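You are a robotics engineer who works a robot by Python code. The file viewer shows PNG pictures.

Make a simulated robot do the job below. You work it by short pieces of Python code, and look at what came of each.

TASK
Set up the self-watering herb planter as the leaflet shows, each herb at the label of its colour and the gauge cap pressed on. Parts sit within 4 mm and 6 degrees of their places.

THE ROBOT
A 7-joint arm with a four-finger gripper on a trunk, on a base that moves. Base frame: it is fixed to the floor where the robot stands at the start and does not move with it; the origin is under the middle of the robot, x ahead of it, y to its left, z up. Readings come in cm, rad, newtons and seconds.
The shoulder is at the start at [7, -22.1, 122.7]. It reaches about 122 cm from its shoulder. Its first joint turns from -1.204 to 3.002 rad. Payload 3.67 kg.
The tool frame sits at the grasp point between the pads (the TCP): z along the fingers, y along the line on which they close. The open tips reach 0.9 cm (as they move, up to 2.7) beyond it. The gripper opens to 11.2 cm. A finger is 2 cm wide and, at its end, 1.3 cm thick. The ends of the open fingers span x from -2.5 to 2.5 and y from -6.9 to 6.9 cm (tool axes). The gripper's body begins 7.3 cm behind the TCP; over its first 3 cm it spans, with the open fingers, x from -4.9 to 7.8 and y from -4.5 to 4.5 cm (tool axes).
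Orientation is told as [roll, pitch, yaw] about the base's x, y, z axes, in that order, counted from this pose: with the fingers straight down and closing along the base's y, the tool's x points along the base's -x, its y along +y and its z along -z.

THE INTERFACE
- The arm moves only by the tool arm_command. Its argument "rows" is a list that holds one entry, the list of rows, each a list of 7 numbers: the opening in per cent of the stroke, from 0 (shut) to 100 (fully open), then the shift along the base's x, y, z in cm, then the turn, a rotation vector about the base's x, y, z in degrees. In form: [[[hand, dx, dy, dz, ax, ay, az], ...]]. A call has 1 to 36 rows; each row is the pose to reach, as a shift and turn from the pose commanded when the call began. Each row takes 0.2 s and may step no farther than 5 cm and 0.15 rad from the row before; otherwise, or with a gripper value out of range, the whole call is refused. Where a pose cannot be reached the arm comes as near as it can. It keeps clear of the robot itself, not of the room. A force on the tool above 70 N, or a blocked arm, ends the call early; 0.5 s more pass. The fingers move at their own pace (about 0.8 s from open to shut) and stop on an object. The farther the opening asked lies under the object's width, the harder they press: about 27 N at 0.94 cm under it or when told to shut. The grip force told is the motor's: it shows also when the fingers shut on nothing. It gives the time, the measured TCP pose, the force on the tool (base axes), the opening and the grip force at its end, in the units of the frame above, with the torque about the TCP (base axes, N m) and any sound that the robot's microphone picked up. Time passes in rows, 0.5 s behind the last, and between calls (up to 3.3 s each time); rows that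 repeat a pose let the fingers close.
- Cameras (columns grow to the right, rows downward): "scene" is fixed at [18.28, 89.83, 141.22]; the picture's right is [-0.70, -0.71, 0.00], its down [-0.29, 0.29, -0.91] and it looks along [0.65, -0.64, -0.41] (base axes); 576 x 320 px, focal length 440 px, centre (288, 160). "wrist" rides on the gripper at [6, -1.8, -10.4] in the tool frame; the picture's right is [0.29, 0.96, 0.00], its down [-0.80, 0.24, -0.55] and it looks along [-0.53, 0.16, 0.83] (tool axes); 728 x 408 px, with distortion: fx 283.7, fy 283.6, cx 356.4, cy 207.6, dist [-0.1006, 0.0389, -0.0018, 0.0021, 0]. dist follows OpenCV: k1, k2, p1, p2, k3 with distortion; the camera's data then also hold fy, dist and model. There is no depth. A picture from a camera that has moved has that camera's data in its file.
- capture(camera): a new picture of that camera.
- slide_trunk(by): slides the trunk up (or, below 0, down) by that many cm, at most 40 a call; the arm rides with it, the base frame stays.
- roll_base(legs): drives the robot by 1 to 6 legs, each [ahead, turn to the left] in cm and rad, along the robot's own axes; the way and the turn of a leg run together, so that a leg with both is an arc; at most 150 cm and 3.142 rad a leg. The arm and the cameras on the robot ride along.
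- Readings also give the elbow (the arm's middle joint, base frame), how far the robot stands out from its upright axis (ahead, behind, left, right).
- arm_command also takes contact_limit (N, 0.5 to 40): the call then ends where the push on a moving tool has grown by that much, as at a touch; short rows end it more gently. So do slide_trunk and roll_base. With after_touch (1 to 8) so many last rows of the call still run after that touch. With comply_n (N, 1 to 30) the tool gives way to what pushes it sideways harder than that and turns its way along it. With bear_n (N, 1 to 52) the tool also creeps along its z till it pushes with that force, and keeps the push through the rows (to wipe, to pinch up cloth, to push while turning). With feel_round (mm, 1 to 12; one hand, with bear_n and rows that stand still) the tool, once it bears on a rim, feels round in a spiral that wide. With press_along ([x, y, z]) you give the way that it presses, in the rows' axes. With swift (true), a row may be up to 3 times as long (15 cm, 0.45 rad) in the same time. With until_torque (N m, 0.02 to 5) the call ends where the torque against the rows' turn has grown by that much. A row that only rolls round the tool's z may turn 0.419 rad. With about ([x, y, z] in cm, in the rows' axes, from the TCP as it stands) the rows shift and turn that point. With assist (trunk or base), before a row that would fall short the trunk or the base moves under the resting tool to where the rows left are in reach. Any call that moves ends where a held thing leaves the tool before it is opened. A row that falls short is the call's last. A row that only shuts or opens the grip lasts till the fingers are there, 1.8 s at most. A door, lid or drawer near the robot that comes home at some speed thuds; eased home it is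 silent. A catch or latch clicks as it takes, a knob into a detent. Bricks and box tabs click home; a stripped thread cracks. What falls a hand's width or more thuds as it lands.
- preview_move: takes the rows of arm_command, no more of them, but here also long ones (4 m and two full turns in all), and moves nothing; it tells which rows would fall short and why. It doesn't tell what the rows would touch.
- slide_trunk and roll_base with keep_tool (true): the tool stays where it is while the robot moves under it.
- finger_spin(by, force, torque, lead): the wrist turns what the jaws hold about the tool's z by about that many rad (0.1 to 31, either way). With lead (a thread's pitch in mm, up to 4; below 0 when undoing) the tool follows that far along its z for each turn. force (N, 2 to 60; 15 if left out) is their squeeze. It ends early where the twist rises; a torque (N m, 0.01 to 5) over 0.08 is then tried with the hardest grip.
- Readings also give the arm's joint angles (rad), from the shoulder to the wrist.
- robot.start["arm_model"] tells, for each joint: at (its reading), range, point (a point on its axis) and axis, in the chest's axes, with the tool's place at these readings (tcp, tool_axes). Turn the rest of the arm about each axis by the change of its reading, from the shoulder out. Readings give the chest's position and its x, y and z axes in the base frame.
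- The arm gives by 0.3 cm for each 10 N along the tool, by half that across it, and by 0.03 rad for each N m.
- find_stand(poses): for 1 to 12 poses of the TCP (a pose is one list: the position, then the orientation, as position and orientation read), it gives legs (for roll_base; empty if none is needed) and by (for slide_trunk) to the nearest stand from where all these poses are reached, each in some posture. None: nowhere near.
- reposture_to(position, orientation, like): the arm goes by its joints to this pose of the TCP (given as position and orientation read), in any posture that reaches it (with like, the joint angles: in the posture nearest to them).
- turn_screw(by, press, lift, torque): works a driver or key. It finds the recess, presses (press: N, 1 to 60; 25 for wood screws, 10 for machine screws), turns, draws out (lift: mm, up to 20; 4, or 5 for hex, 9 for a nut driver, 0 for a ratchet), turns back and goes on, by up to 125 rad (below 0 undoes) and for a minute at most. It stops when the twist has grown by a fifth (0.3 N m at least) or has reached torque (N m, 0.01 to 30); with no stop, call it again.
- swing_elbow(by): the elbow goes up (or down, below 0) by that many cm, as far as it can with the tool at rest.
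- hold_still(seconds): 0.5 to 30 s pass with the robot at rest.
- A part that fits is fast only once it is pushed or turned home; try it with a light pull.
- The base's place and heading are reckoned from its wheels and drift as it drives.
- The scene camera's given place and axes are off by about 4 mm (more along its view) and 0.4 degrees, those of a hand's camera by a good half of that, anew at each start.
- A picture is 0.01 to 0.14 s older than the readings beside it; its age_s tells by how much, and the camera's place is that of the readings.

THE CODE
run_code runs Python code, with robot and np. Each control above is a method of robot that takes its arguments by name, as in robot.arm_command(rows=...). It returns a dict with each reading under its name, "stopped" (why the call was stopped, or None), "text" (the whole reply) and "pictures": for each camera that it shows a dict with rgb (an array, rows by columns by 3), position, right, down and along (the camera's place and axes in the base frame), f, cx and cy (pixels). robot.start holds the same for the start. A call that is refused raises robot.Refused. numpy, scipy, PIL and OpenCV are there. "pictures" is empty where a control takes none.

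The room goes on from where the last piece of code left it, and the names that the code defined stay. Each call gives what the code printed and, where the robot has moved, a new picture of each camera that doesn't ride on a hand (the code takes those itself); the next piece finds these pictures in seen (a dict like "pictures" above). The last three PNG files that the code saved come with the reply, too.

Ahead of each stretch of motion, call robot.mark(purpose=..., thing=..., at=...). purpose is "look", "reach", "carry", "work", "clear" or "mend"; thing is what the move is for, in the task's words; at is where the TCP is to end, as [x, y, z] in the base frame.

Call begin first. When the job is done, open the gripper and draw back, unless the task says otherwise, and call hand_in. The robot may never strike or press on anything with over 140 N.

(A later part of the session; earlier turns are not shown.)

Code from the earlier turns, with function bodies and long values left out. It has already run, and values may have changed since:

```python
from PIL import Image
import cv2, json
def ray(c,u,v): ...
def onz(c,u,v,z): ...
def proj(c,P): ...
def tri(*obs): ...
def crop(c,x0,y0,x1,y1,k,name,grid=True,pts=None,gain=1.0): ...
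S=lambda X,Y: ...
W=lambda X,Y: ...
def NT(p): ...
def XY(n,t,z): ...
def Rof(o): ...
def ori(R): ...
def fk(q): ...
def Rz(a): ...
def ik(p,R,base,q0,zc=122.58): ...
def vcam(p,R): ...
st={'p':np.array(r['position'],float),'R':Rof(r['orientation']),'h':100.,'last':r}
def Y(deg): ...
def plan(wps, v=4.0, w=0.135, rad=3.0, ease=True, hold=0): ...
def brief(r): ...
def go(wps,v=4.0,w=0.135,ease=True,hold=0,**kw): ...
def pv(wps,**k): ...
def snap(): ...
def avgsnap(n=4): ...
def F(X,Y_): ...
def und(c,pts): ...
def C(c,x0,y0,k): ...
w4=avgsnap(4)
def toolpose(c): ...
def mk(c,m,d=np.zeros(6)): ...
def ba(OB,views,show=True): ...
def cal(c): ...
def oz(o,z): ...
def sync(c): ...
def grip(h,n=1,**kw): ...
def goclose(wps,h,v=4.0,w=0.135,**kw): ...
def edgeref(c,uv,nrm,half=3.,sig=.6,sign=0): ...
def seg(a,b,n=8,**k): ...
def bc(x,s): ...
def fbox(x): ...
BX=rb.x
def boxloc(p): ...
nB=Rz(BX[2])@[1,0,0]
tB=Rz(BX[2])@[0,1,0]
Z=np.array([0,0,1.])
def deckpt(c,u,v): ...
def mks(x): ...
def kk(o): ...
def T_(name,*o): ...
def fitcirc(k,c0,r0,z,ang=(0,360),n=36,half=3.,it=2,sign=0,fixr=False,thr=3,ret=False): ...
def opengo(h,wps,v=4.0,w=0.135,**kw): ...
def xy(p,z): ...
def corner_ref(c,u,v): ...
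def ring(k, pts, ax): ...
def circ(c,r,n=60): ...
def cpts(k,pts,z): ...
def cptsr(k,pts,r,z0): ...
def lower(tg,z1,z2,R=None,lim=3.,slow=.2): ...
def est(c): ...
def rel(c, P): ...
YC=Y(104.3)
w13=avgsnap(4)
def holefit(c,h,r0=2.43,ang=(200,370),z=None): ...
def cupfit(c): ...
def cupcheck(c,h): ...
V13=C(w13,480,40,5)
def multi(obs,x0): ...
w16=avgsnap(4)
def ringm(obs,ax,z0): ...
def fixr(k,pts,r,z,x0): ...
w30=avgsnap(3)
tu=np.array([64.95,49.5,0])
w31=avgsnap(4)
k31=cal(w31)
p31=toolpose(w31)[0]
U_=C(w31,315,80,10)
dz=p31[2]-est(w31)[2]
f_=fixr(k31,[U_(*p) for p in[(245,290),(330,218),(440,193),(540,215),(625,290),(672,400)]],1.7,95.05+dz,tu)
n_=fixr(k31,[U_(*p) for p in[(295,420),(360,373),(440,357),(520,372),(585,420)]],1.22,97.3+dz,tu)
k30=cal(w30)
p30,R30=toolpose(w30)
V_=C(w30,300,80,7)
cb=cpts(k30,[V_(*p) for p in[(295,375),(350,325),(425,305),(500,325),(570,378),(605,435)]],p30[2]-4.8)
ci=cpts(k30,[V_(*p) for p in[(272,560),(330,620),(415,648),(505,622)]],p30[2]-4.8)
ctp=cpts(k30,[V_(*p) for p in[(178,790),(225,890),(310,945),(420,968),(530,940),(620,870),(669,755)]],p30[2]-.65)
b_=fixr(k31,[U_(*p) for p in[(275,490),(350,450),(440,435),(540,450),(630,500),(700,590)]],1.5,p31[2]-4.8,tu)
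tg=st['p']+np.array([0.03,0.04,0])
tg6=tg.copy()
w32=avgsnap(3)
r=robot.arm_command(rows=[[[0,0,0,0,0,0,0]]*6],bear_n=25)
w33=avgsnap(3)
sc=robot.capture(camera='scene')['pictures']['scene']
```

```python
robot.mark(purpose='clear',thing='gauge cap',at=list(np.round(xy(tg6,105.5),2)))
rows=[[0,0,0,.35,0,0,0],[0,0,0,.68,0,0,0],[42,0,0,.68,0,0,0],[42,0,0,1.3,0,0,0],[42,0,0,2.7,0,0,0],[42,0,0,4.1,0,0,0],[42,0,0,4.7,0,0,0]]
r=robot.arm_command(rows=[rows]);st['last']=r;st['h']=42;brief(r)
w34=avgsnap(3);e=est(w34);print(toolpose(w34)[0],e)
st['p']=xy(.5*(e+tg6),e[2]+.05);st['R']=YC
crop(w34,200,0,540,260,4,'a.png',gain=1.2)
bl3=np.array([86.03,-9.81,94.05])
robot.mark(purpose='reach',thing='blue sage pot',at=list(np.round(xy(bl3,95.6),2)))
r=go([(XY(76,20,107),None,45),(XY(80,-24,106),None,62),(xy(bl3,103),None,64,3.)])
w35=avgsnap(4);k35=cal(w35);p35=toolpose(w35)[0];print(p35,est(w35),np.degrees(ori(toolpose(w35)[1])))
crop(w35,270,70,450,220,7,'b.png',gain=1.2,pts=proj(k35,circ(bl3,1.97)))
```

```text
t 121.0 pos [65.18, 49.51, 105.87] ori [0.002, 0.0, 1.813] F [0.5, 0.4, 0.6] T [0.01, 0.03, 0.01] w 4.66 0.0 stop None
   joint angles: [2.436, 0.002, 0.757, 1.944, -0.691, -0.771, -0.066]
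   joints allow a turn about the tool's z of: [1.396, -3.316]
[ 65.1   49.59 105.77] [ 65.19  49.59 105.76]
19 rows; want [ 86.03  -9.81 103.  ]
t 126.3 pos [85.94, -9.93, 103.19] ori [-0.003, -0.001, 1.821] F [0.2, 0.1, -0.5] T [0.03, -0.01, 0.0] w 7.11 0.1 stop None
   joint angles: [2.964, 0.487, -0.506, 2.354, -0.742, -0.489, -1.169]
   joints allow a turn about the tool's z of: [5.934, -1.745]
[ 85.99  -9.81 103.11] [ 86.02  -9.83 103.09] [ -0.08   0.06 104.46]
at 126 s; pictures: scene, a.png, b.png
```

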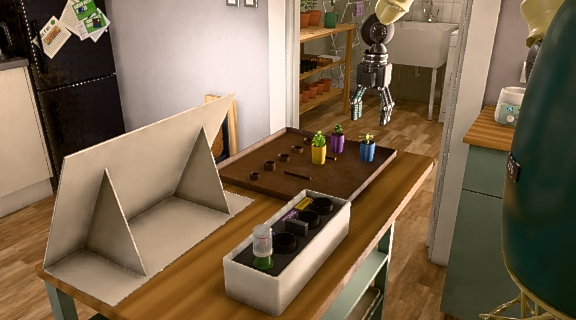

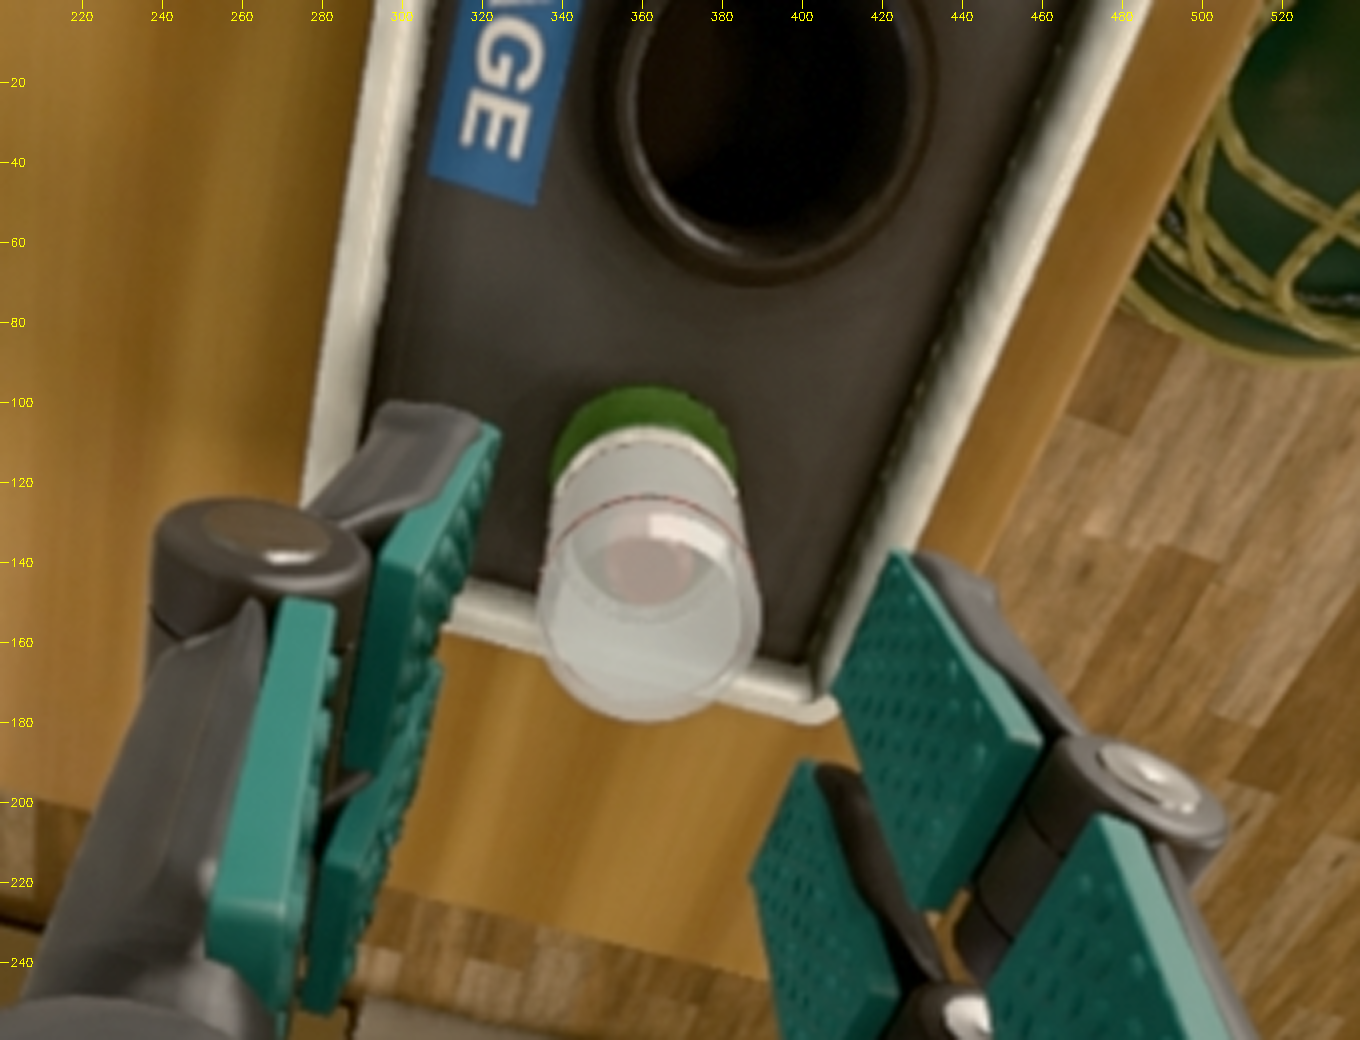

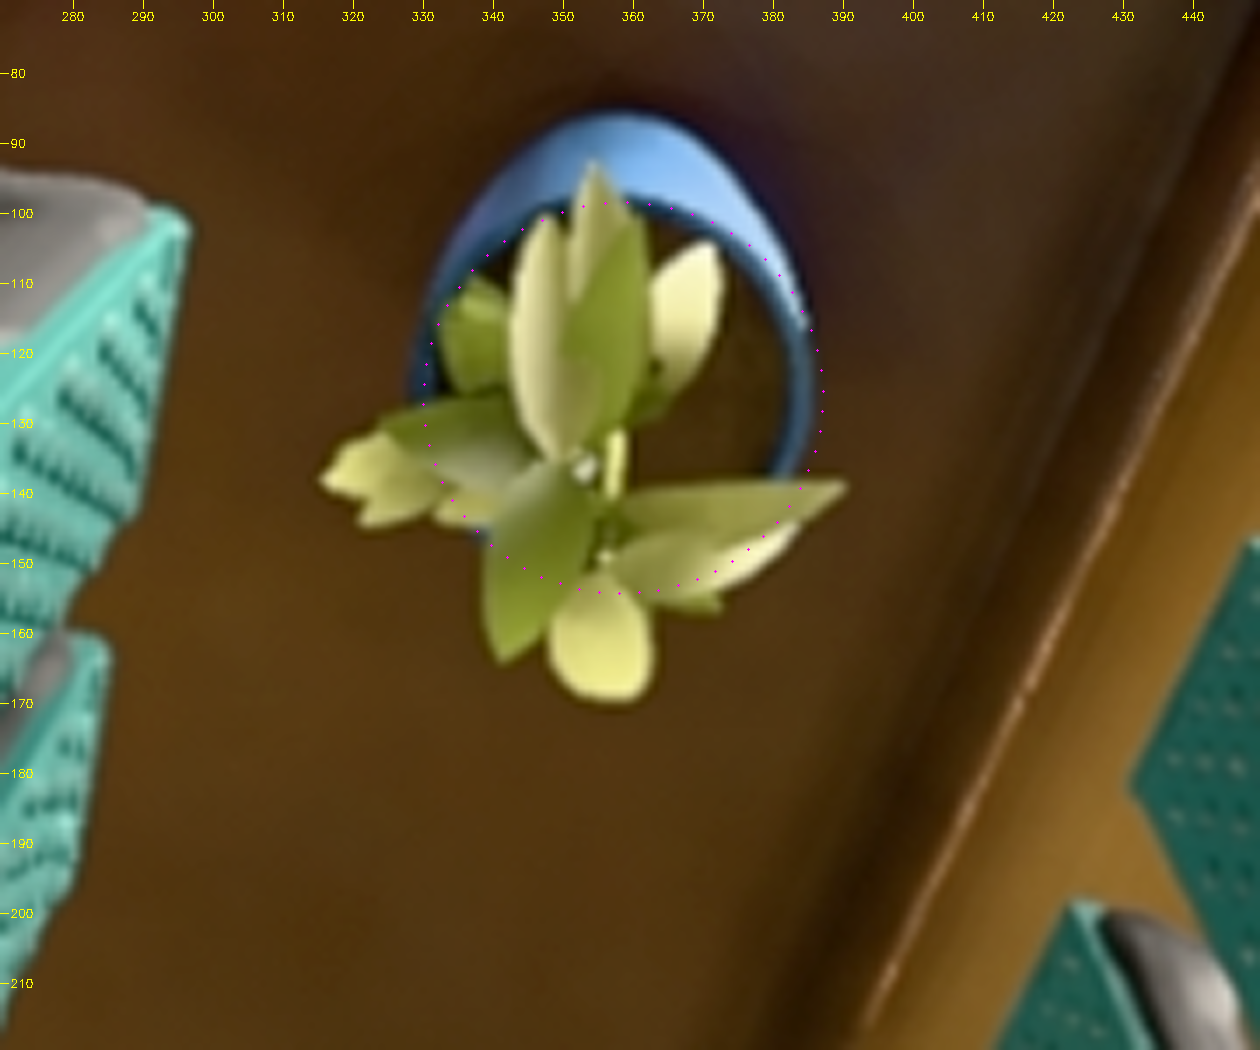

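```python
X_=C(w35,270,70,7)
q=cpts(k35,[X_(*p) for p in[(405,385),(425,305),(480,240),(540,205),(650,198),(730,235),(790,300),(816,390),(800,470)]],94.05);print(q-p35)
qb=fixr(k35,[X_(*p) for p in[(540,140),(615,109),(690,135)]],1.72,88.55,bl3);print(qb[0]-p35)
tg=st['p']+np.r_[(q-p35)[:2],0]
r=go([(xy(tg,98),None,60),(xy(tg,95.5),None,52,1.5)],v=2.2)
if not r['stopped'] and abs(r['ft_force'][2])<3: r=grip(28)
w36=avgsnap(3);print(toolpose(w36)[0],est(w36))
crop(w36,270,70,450,270,6,'a.png',gain=1.2)
```

```text
[86.15 -9.76  2.02] [  5.34 -51.86  94.05] [-0.01  0.01 -0.    0.01  0.   -0.02 -0.    0.01 -0.  ]
[ 0.16  0.05 -9.06]
[  0.12  -0.05 -14.56]
6 rows; want [86.19 -9.76 95.5 ]
t 128.5 pos [86.06, -9.78, 95.55] ori [0.006, 0.0, 1.82] F [-0.3, -0.1, 0.5] T [0.01, -0.03, -0.01] w 5.8 0.0 stop None
   joint angles: [2.758, 0.499, -0.497, 2.346, -0.798, -0.302, -1.117]
   joints allow a turn about the tool's z of: [6.109, -2.269]
t 129.1 pos [86.07, -9.77, 95.6] ori [0.006, -0.002, 1.82] F [-0.4, 0.5, 0.8] T [0.02, -0.02, 0.0] w 4.6 26.2 stop None
   mean force: [-0.3, -0.01, 0.53]
   joint angles: [2.759, 0.499, -0.497, 2.346, -0.796, -0.304, -1.117]
   joints allow a turn about the tool's z of: [6.109, -2.269]
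[86.13 -9.95 95.5 ] [86.15 -9.82 95.49]
at 129 s; pictures: scene, a.png
```

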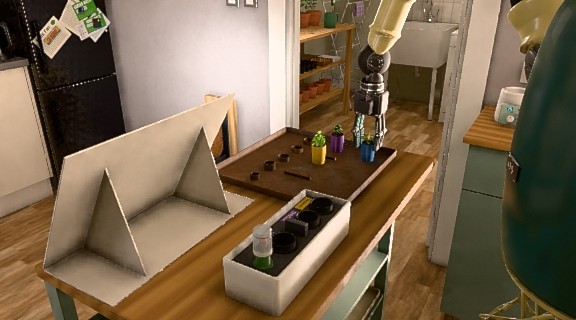

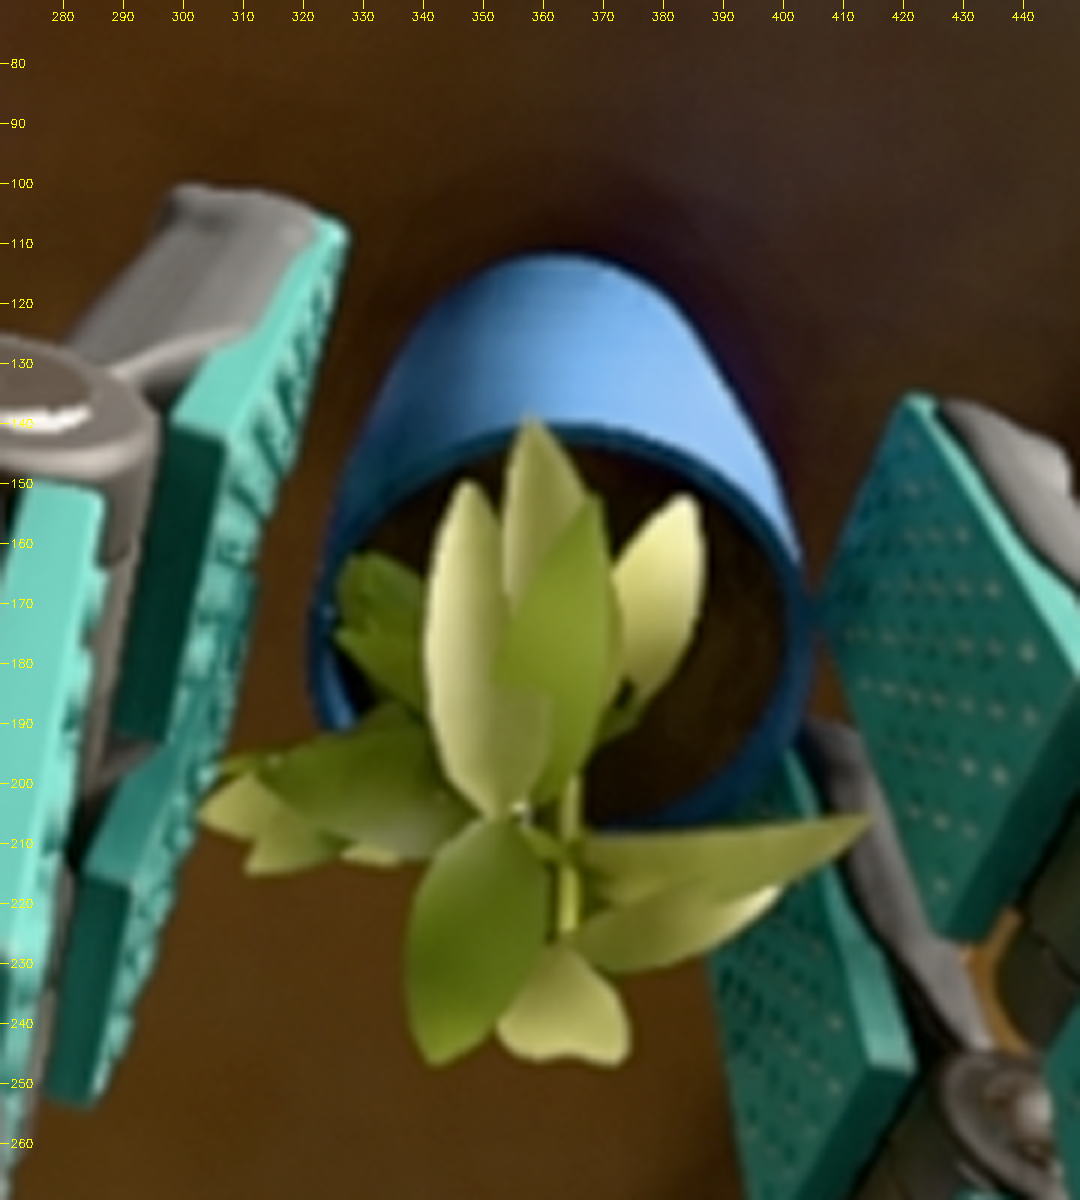

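```python
def leafmask(c):
    im=cv2.GaussianBlur(c['rgb'],(0,0),.6).astype(float);R_,G_,B_=im[...,0],im[...,1],im[...,2]
    m=(G_>R_*.93)&(G_>B_*1.08)&(G_>45)&(R_>G_*.45)|((R_>190)&(G_>190)&(B_>140))
    return cv2.morphologyEx(m.astype(np.uint8),cv2.MORPH_CLOSE,np.ones((2,2),np.uint8))
def hull(cs,ctr,zr=(94.2,99),need=None):
    g=np.arange(-3.4,3.41,.08);zz=np.arange(*zr,.08);V=np.stack(np.meshgrid(g+ctr[0],g+ctr[1],zz,indexing='ij'),-1).reshape(-1,3);ok=np.ones(len(V),bool)
    for c in cs:
        uv=np.round(proj(cal(c),V)).astype(int);ins=(uv[:,0]>=0)&(uv[:,0]<728)&(uv[:,1]>=0)&(uv[:,1]<408)
        m=cv2.dilate(leafmask(c),np.ones((3,3),np.uint8));t=np.ones(len(V),bool);t[ins]=m[uv[ins,1],uv[ins,0]]>0;ok&=t
    return V[ok]
def widths(V,ctr):
    for yaw in range(50,165,7):
        d=Y(yaw)[:,1];s=(V-ctr)@d;print(yaw,round(s.min(),2),round(s.max(),2))
Vb=hull([w35,w13,w4,w16],q);print(len(Vb),Vb[:,2].min(),Vb[:,2].max());widths(Vb,q)
import matplotlib;matplotlib.use('Agg');import matplotlib.pyplot as plt
def plot(V,c,name):
    fig,ax=plt.subplots(figsize=(8,7));o=np.argsort(V[:,2]);s=ax.scatter((V[o]-c)[:,0],(V[o]-c)[:,1],c=V[o,2],s=10);plt.colorbar(s);cc=circ([0,0,0],2.02);ax.plot(cc[:,0],cc[:,1],'r');ax.set_aspect(1);ax.grid();fig.savefig(name);plt.close(fig)
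plot(Vb,q,'a.png')
```

```text
30653 94.2 98.9199999999999
50 -2.41 2.24
57 -2.48 2.18
64 -2.76 2.08
71 -2.99 2.05
78 -3.18 2.07
85 -3.33 2.15
92 -3.42 2.22
99 -3.48 2.25
106 -3.48 2.26
113 -3.43 2.23
120 -3.32 2.17
127 -3.17 2.07
134 -2.97 1.94
141 -2.73 1.8
148 -2.45 1.79
155 -2.28 1.9
162 -2.11 2.0
Traceback (most recent call last):
  File "code68", line 16, in <module>
    import matplotlib;matplotlib.use('Agg');import matplotlib.pyplot as plt
    ^^^^^^^^^^^^^^^^^
ModuleNotFoundError: No module named 'matplotlib'
at 129 s; pictures: none, as the robot has not moved
```

```python
def plot(V,c,name):
    im=np.full((800,800,3),255,np.uint8);o=np.argsort(V[:,2]);cm=cv2.applyColorMap(np.arange(256,dtype=np.uint8)[None],cv2.COLORMAP_JET)[0][:,::-1]
    for p in V[o]:
        d=Rz(-BX[2])@(p-c);cv2.circle(im,(int(400-d[0]*100),int(400+d[1]*100)),5,tuple(int(x) for x in cm[int(np.clip((p[2]-94)/5*255,0,255))]),-1)
    cv2.circle(im,(400,400),202,(0,0,0),2);Image.fromarray(im).save(name)
plot(Vb,q,'a.png')
crop(w16,525,185,635,290,9,'b.png',gain=1.1)
ims=[]
for c,(x,y) in[(w35,(290,70)),(w13,(588,100)),(w4,(540,130)),(w16,(520,170))]:
    a=c['rgb'][y:y+140,x:x+140].copy();a[leafmask(c)[y:y+140,x:x+140]>0]=(255,0,255);ims.append(a)
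Image.fromarray(cv2.resize(np.hstack(ims),None,fx=2.5,fy=2.5)).save('c.png')
```

```text
at 129 s; pictures: a.png, b.png, c.png
```

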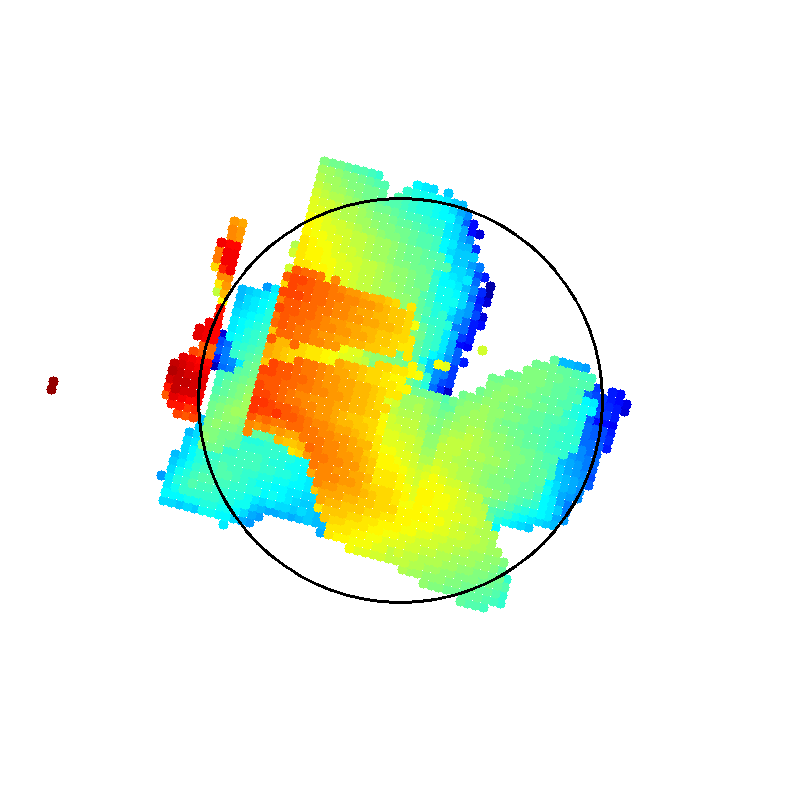

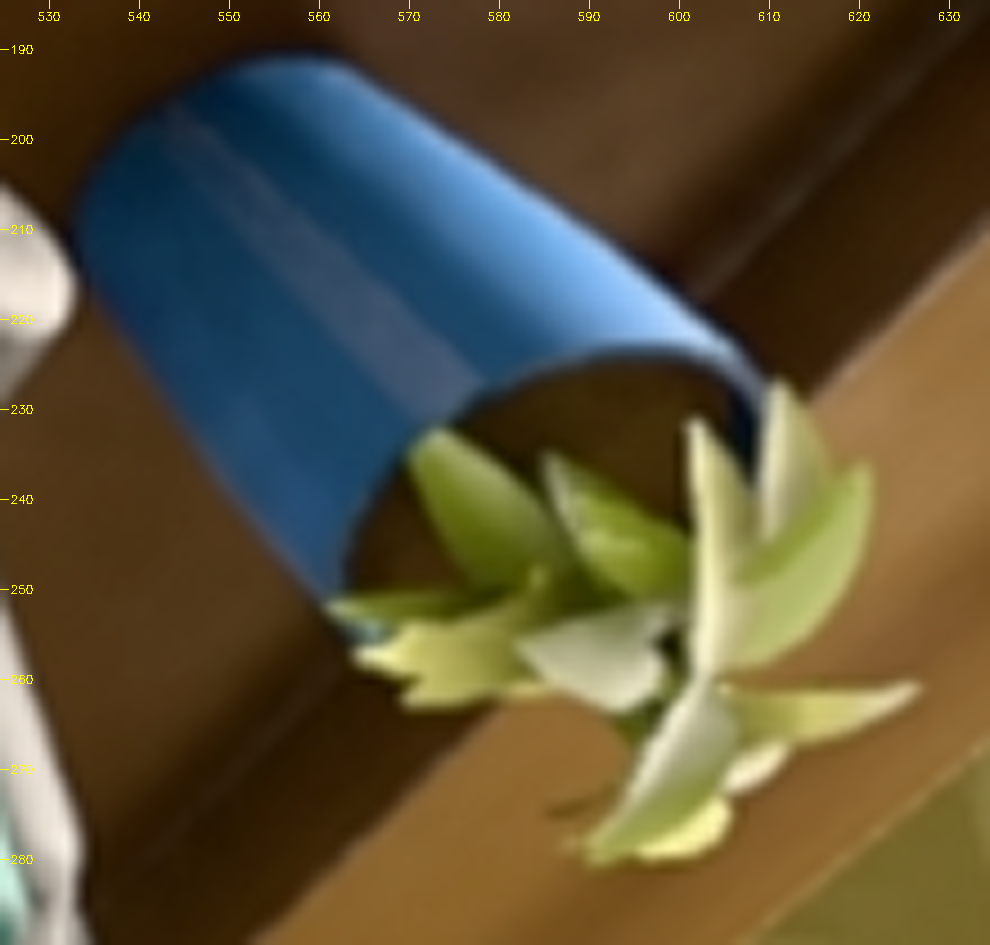

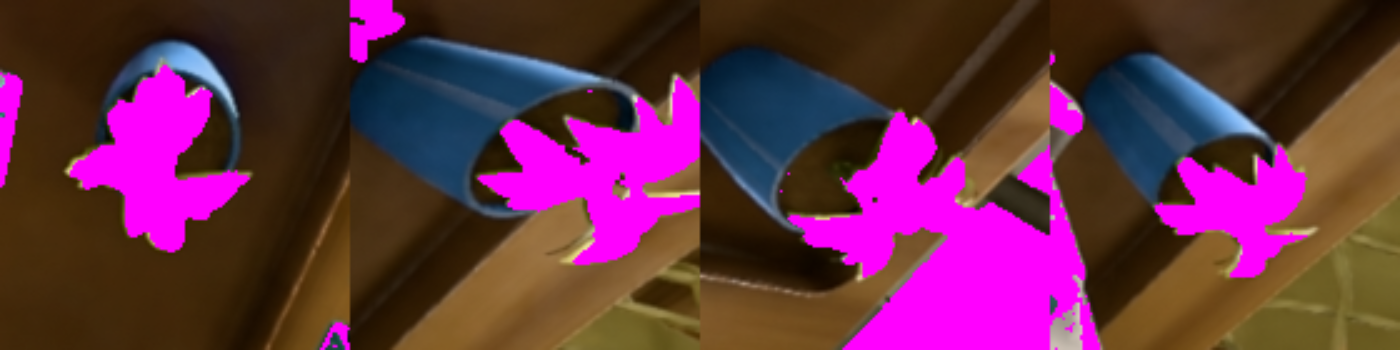

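```python
Z16=C(w16,525,185,9)
tips=[T_('l1',X_(320,480),Z16(355,655),V13(823,675)),T_('l2',X_(358,525),Z16(403,703),V13(855,707)),T_('l3',X_(380,420),Z16(325,605),V13(792,655)),
T_('r',X_(848,486),Z16(920,685)),T_('t1',X_(595,160),Z16(780,380),V13(1190,448)),T_('t2',X_(548,213),Z16(695,420),V13(1108,492)),T_('t3',X_(635,215),Z16(865,462)),
T_('b1',X_(500,663),Z16(590,865),V13(962,823)),T_('ul',X_(465,275),Z16(435,430),V13(850,540))]
tips+= [onz(k35,*X_(630,698)[1:],96.2),onz(k35,*X_(720,610)[1:],95.5),onz(k35,*X_(795,528)[1:],96.2),onz(k35,*X_(712,242)[1:],95.2)]
tips=np.array(tips);print(np.array([Rz(-BX[2])@(t-q) for t in tips]));widths(tips,q)
k36=cal(w36);p36=toolpose(w36)[0];Y_=C(w36,270,70,6)
q2=cpts(k36,[Y_(*p) for p in[(306,660),(335,560),(410,475),(490,432),(600,425),(700,460),(780,535),(815,640),(790,745),(720,810)]],p36[2]-1.44);print(Rz(-BX[2])@(q2-p36))
print(Rz(-BX[2])@(fixr(k36,[Y_(*p) for p in[(470,278),(555,252),(640,275)]],1.72,p36[2]-6.94,q)[0]-p36))
```

```text
l1 [88.33 -8.25 95.66] [ 83.3 -30.6  95.7] [0.02, 0.08, 0.08]
l2 [87.85 -8.17 95.95] [ 82.8 -30.4  96. ] [0.03, 0.09, 0.07]
l3 [88.01 -8.44 94.8 ] [ 82.9 -30.7  94.8] [0.28, 0.13, 0.19]
r [ 84.25 -10.77  96.06] [ 78.7 -32.   96.1] [0.02, 0.02]
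t1 [ 87.59 -11.96  95.47] [ 81.6 -34.   95.5] [0.03, 0.09, 0.08]
t2 [ 87.69 -11.33  95.39] [ 81.8 -33.5  95.4] [0.03, 0.1, 0.12]
t3 [ 87.15 -11.89  96.1 ] [ 81.2 -33.9  96.1] [0.05, 0.05]
b1 [86.15 -7.96 96.89] [ 81.2 -29.8  96.9] [0.09, 0.2, 0.23]
ul [87.92 -9.97 93.98] [ 82.4 -32.2  94. ] [0.17, 0.02, 0.16]
[[ 2.48  0.92  1.61]
 [ 2.04  1.12  1.9 ]
 [ 2.12  0.82  0.75]
 [-2.1  -0.51  2.01]
 [ 0.85 -2.49  1.42]
 [ 1.1  -1.91  1.34]
 [ 0.44 -2.31  2.05]
 [ 0.44  1.74  2.84]
 [ 1.66 -0.64 -0.07]
 [-0.81  1.99  2.15]
 [-1.47  1.17  1.45]
 [-1.75 -0.06  2.15]
 [-0.35 -2.05  1.15]]
50 -2.52 2.09
57 -2.41 2.02
64 -2.26 1.91
71 -2.08 1.88
78 -1.86 1.84
85 -2.04 1.81
92 -2.23 1.94
99 -2.38 2.04
106 -2.51 2.11
113 -2.59 2.15
120 -2.64 2.16
127 -2.64 2.13
134 -2.61 2.07
141 -2.54 1.99
148 -2.43 1.87
155 -2.28 1.8
162 -2.1 1.91
[ 85.98 -10.04   1.93] [  5.1  -52.09  94.06] [ 0.04 -0.02 -0.03  0.01  0.   -0.01 -0.01  0.02  0.04 -0.05]
[-0.18 -0.05 -1.44]
[-0.24 -0.02 -6.94]
at 129 s; pictures: none, as the robot has not moved
```

```python
tg=st['p']-0.19*nB-0.04*tB
robot.mark(purpose='mend',thing='blue sage pot',at=list(np.round(tg,2)))
r=opengo(58,[(tg,Y(78),56)])
if not r['stopped'] and abs(r['ft_force'][2])<3: r=grip(28)
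w37=avgsnap(3);print(toolpose(w37)[0],est(w37))
crop(w37,270,70,450,270,6,'a.png',gain=1.2)
```

```text
6 rows; want [86.02 -9.84 95.5 ]
t 131.0 pos [85.88, -9.96, 95.64] ori [0.002, 0.001, 1.356] F [-0.9, -0.4, -0.1] T [0.0, 0.04, 0.01] w 6.28 0.1 stop None
   joint angles: [2.723, 0.438, -0.518, 2.351, -0.583, -0.25, -0.85]
   joints allow a turn about the tool's z of: [5.585, -2.793]
t 131.5 pos [85.91, -9.98, 95.64] ori [0.002, 0.001, 1.356] F [0.1, 0.1, 1.2] T [0.02, -0.01, 0.01] w 3.99 21.0 stop None
   mean force: [-0.22, 0.13, 0.91]
   joint angles: [2.724, 0.438, -0.518, 2.351, -0.583, -0.253, -0.85]
   joints allow a turn about the tool's z of: [5.585, -2.793]
[85.98 -9.88 95.62] [86.   -9.89 95.57]
at 132 s; pictures: scene, a.png
```

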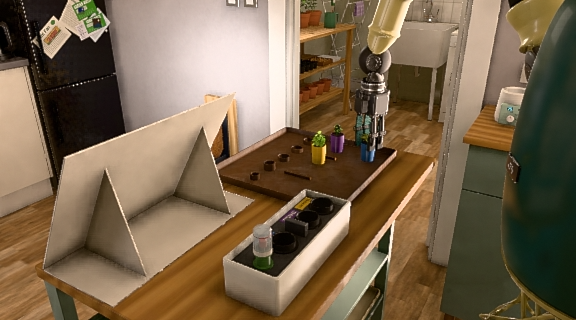

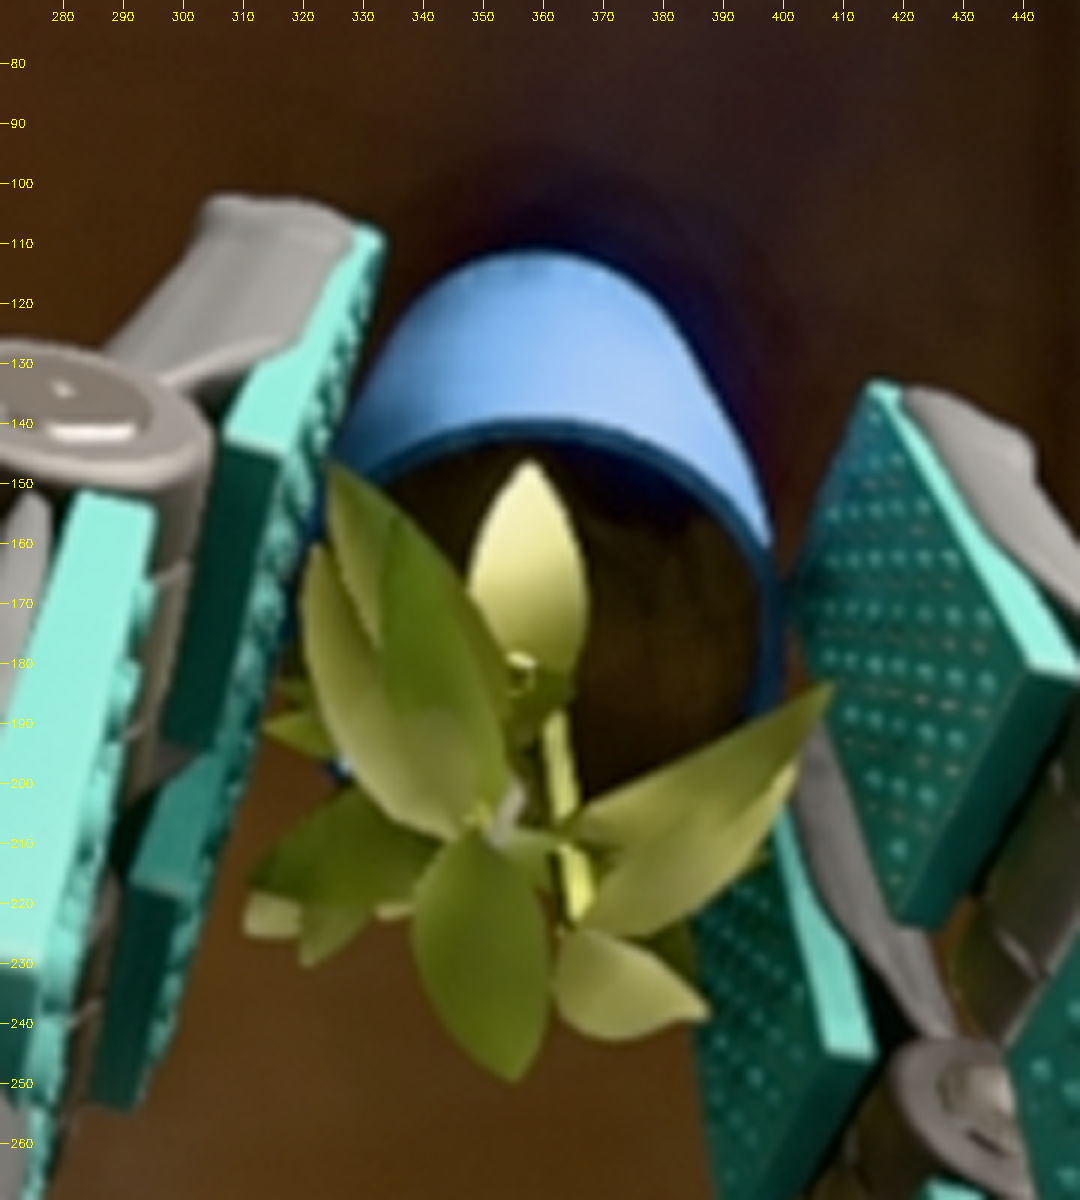

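```python
k37=cal(w37);p37,R37=toolpose(w37);Y7=C(w37,270,70,6);dz=p37[2]-est(w37)[2]
for nm,p,z in[('r',(832,683),96.06),('t1',(330,460),95.47),('t2',(317,545),95.39),('ul',(265,728),94.0),('l1',(245,930),95.66),('l3',(248,890),94.8),('b2',(708,1015),96.2),('r2',(795,760),96.2)]:
    print(nm,R37.T@(onz(k37,*Y7(*p)[1:],z+dz)-p37))
q3=cpts(k37,[Y7(*p) for p in[(370,468),(450,432),(545,418),(650,440),(730,490),(775,555),(787,620),(778,700)]],94.05+dz);print(R37.T@(q3-p37))
print(R37.T@(fixr(k37,[Y7(*p) for p in[(450,275),(535,248),(625,275)]],1.72,88.55+dz,q)[0]-p37))
for nm,p in[('R tip',(868,381)),('R in',(788,605)),('L tip',(385,238))]:
    print(nm,R37.T@(onz(k37,*Y7(*p)[1:],p37[2]-2.6)-p37))
crop(w37,375,140,425,215,14,'a.png',gain=1.6);crop(w37,300,125,345,235,10,'b.png',gain=1.6)
```

```text
r [ 1.39  1.56 -0.48]
t1 [ 1.71 -1.91  0.1 ]
t2 [ 1.07 -1.86  0.18]
ul [-1.25 -1.91  1.57]
l1 [-1.98 -1.69 -0.1 ]
l3 [-2.26 -1.73  0.76]
b2 [-1.36  1.69 -0.63]
r2 [ 0.85  1.49 -0.62]
[85.99 -9.89  1.95] [  5.15 -51.95  94.1 ] [ 0.03 -0.02 -0.02 -0.01  0.02  0.03 -0.01 -0.01]
[ 0.   -0.02  1.52]
[-0.03  0.01  7.02]
R tip [2.5  1.91 2.61]
R in [0.52 2.01 2.6 ]
L tip [ 2.49 -1.94  2.6 ]
at 132 s; pictures: a.png, b.png
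```

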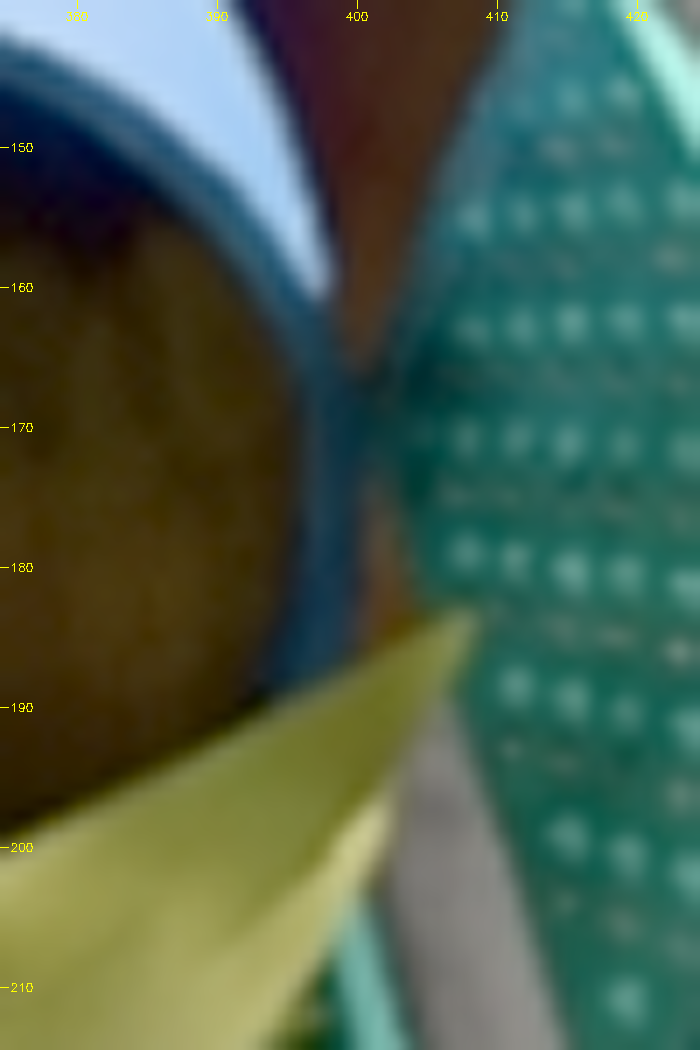

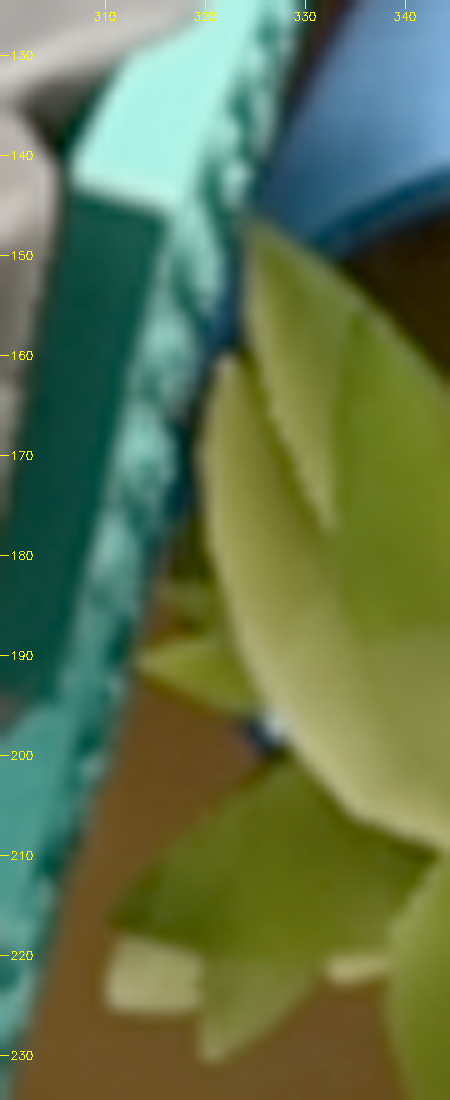

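```python
p=st['p'].copy();cs_=np.array([66.45,43.33,0])
robot.mark(purpose='carry',thing='blue sage pot',at=list(np.round(xy(cs_,99.2),2)))
r=go([(p+2*Z,None,None,2.),(XY(80,-27,103),Y(82)),(XY(77.5,-5,107),Y(95)),(xy(cs_-2.5*tB,106.3),YC),(xy(cs_,104),None,None,2.)])
w38=avgsnap(4);k38=cal(w38);p38=toolpose(w38)[0];print(p38,est(w38),np.degrees(ori(toolpose(w38)[1])))
crop(w38,300,70,420,190,9,'a.png',gain=1.8,pts=proj(k38,circ(xy(cs_,96.15),2.04)))
```

```text
19 rows; want [ 66.45  43.33 104.  ]
t 135.8 pos [66.24, 43.37, 104.27] ori [0.005, -0.005, 1.817] F [0.4, -0.9, -0.8] T [-0.02, -0.02, 0.01] w 3.99 21.0 stop None
   joint angles: [2.627, -0.164, 0.511, 2.077, -0.216, -0.55, -0.52]
   joints allow a turn about the tool's z of: [0.349, -3.316]
[ 66.37  43.41 103.99] [ 66.35  43.43 104.07] [  0.16  -0.11 104.14]
at 136 s; pictures: scene, a.png
```

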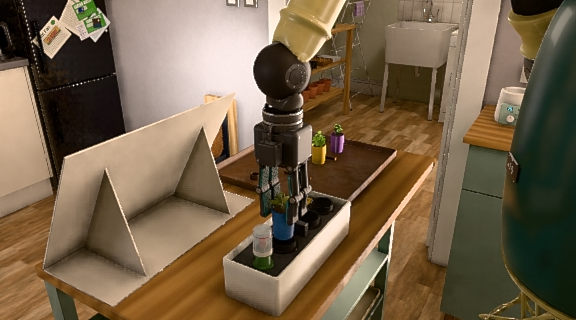

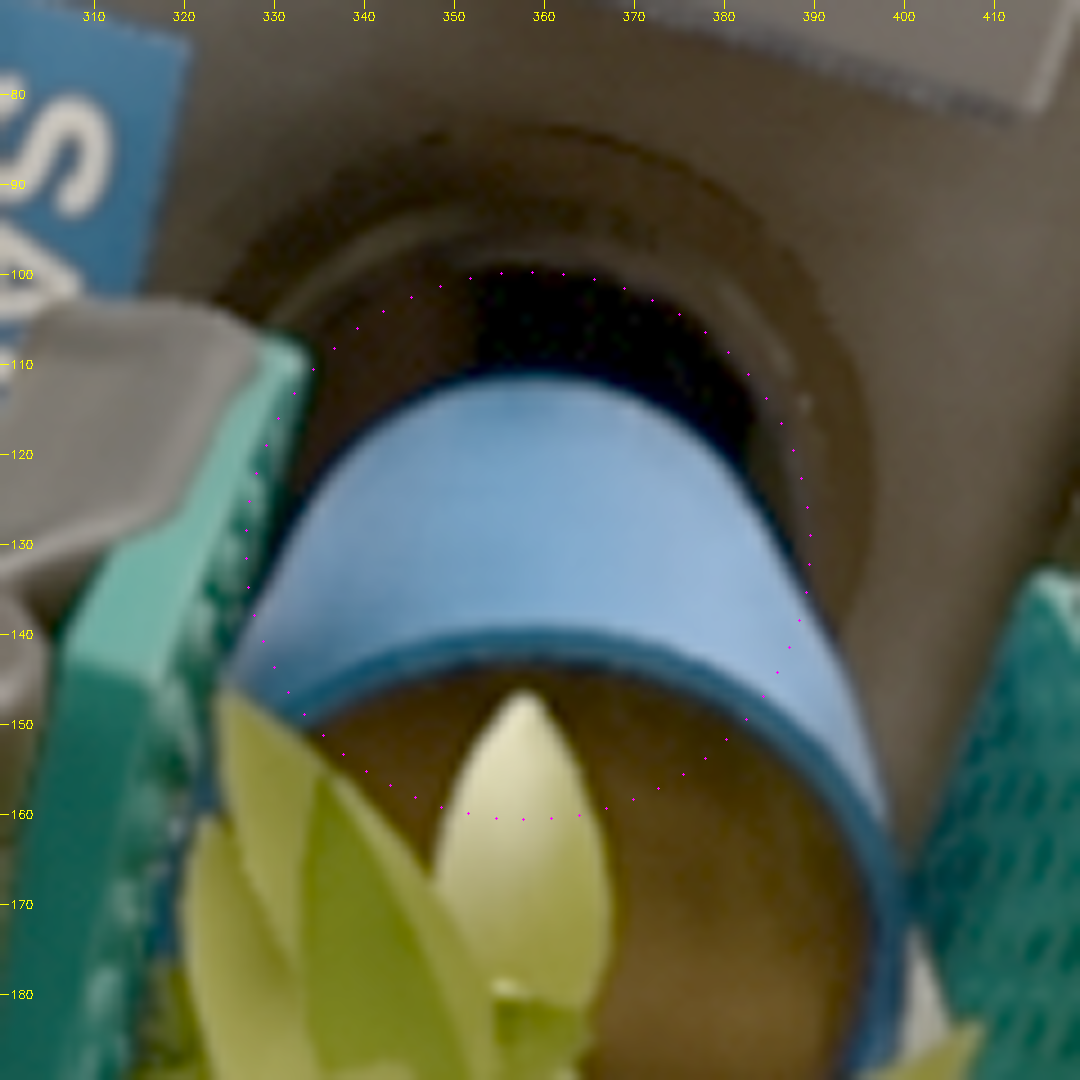

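```python
A_=C(w38,300,70,9);dz=p38[2]-est(w38)[2]
a=fixr(k38,[A_(*p) for p in[(310,350),(400,283),(520,262),(620,275),(720,340),(785,440)]],2.05,96.15+dz,cs_);print(a[0]-p38,a[1])
b=fixr(k38,[A_(*p) for p in[(222,290),(330,180),(520,122),(680,158),(800,262),(877,470),(855,620)]],2.74,95.0+dz,cs_);print(b[0]-p38,b[1])
d=.5*(a[0]+b[0])-p38;d[2]=0;print(d)
assert np.linalg.norm(d)<.3
tg=st['p']+d;tg7=tg.copy()
r=go([(xy(tg,103.3),None,None,.4),(xy(tg,99.9),None,None,.5),(xy(tg,98.7),None,None,.2)],contact_limit=3)
w39=avgsnap(3);print(toolpose(w39)[0],est(w39))
crop(w39,270,70,450,270,5,'a.png',gain=1.5)
sc=robot.capture(camera='scene')['pictures']['scene'];crop(sc,245,190,325,270,11,'b.png',gain=1.5)
```

```text
[ 0.17 -0.1  -7.92] [-0.    0.01 -0.02  0.01 -0.   -0.  ]
[ 0.14 -0.09 -9.07] [-0.02  0.01  0.03  0.02 -0.03 -0.03  0.04]
[ 0.15 -0.1   0.  ]
17 rows; want [66.6  43.23 98.7 ]
t 139.4 pos [66.35, 43.31, 99.28] ori [0.005, -0.005, 1.817] F [0.3, -0.1, -0.2] T [0.03, 0.02, -0.02] w 3.99 21.2 stop stopped in row 15: the force on the tool changed by as much as was asked; the commanded pose now lies on the row's line, as far along as the tool got
   joint angles: [2.553, -0.206, 0.482, 2.08, -0.229, -0.461, -0.511]
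   joints allow a turn about the tool's z of: [0.175, -3.316]
   stopped in row 15: the force on the tool changed by as much as was asked; the commanded pose now lies on the row's line, as far along as the tool got
[66.47 43.18 99.13] [66.46 43.28 99.14]
at 139 s; pictures: scene, a.png, b.png
```

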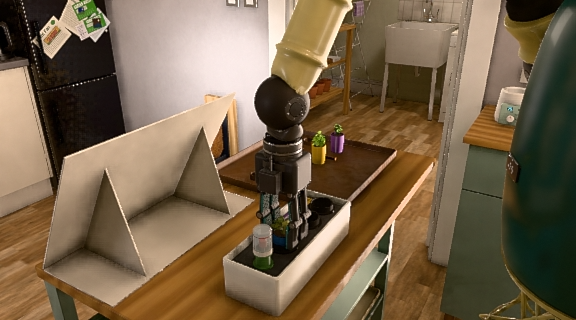

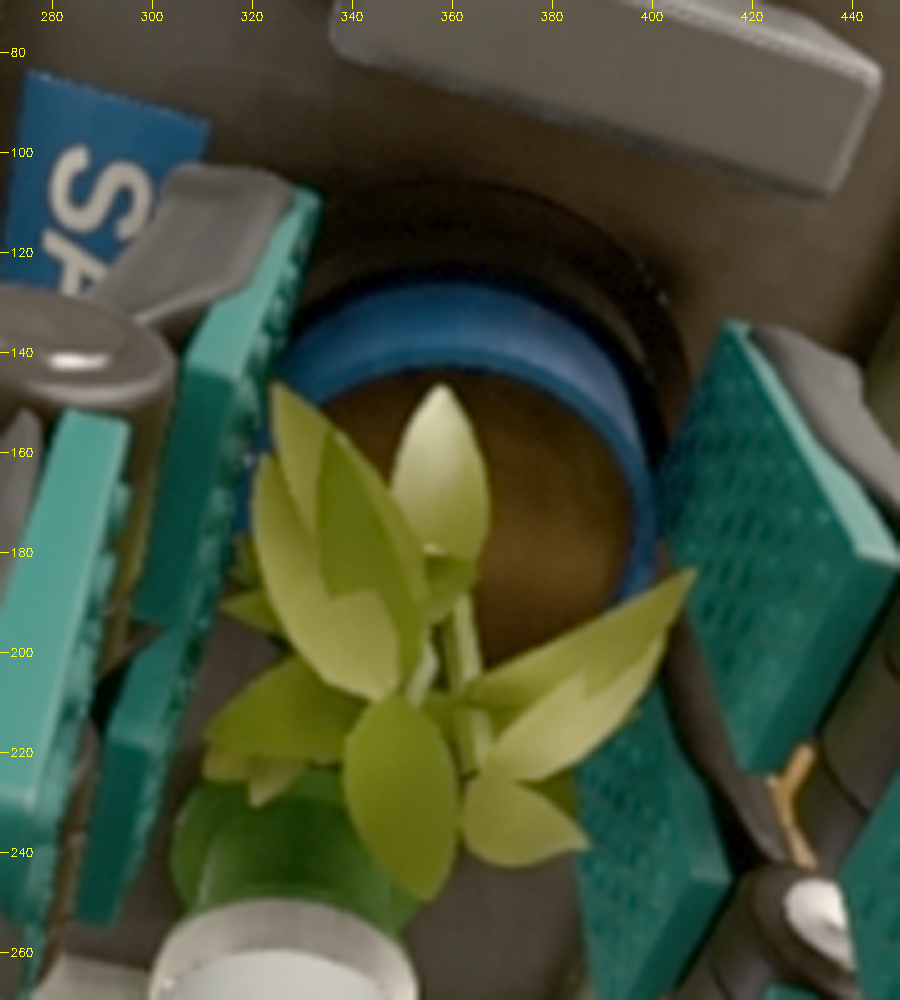

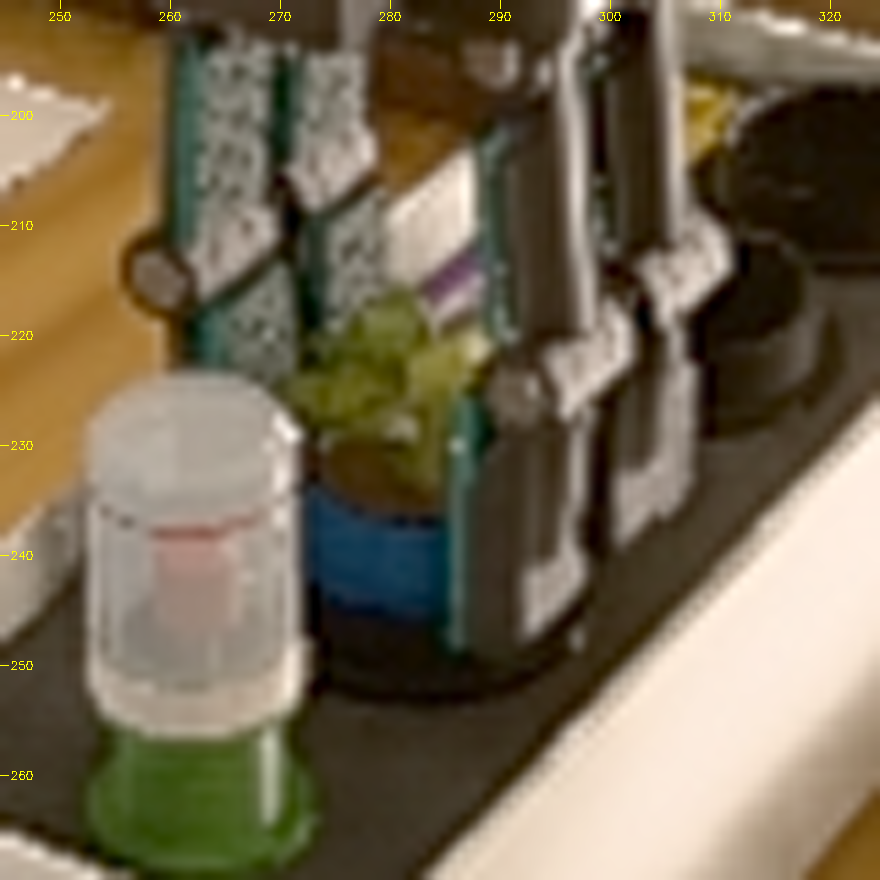

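```python
st['p']=xy(.5*(tg7+est(w39)),99.15);st['R']=YC;p=st['p'].copy()
robot.mark(purpose='clear',thing='blue sage pot',at=list(np.round(p+5.5*Z,2)))
r=opengo(52,[(p+5.5*Z,None,52,2.5)])
w40=avgsnap(3)
pu3=np.array([96.35,-8.78,94.05])
robot.mark(purpose='reach',thing='purple thyme pot',at=list(np.round(xy(pu3,95.6),2)))
r=go([(XY(78,14,106),None,55),(XY(88.5,-27,106),None,60),(xy(pu3,103),None,60,3.)])
w41=avgsnap(4);k41=cal(w41);p41=toolpose(w41)[0];print(p41,est(w41),np.degrees(ori(toolpose(w41)[1])))
crop(w40,200,0,540,300,3,'a.png',gain=1.4)
crop(w41,300,70,420,190,9,'b.png',gain=1.2,pts=proj(k41,circ(pu3,1.97)))
crop(w41,0,0,728,408,2,'c.png',gain=1.2)
```

```text
5 rows; want [ 66.53  43.26 104.65]
t 141.2 pos [66.55, 43.23, 104.8] ori [0.005, -0.005, 1.817] F [-0.9, -0.3, -0.6] T [-0.03, 0.04, 0.03] w 5.81 0.0 stop None
   joint angles: [2.635, -0.154, 0.513, 2.077, -0.222, -0.56, -0.518]
   joints allow a turn about the tool's z of: [0.524, -3.316]
18 rows; want [ 96.35  -8.78 103.  ]
t 145.3 pos [96.35, -8.93, 103.18] ori [0.0, 0.001, 1.82] F [0.3, -0.5, 0.9] T [-0.04, 0.0, -0.01] w 6.74 0.0 stop None
   joint angles: [2.862, 0.586, -0.398, 2.115, -0.712, -0.63, -1.211]
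   joints allow a turn about the tool's z of: [5.934, -1.92]
[ 96.32  -8.79 103.11] [ 96.39  -8.82 103.08] [  0.     0.03 104.21]
at 145 s; pictures: scene, a.png, b.png, c.png
```

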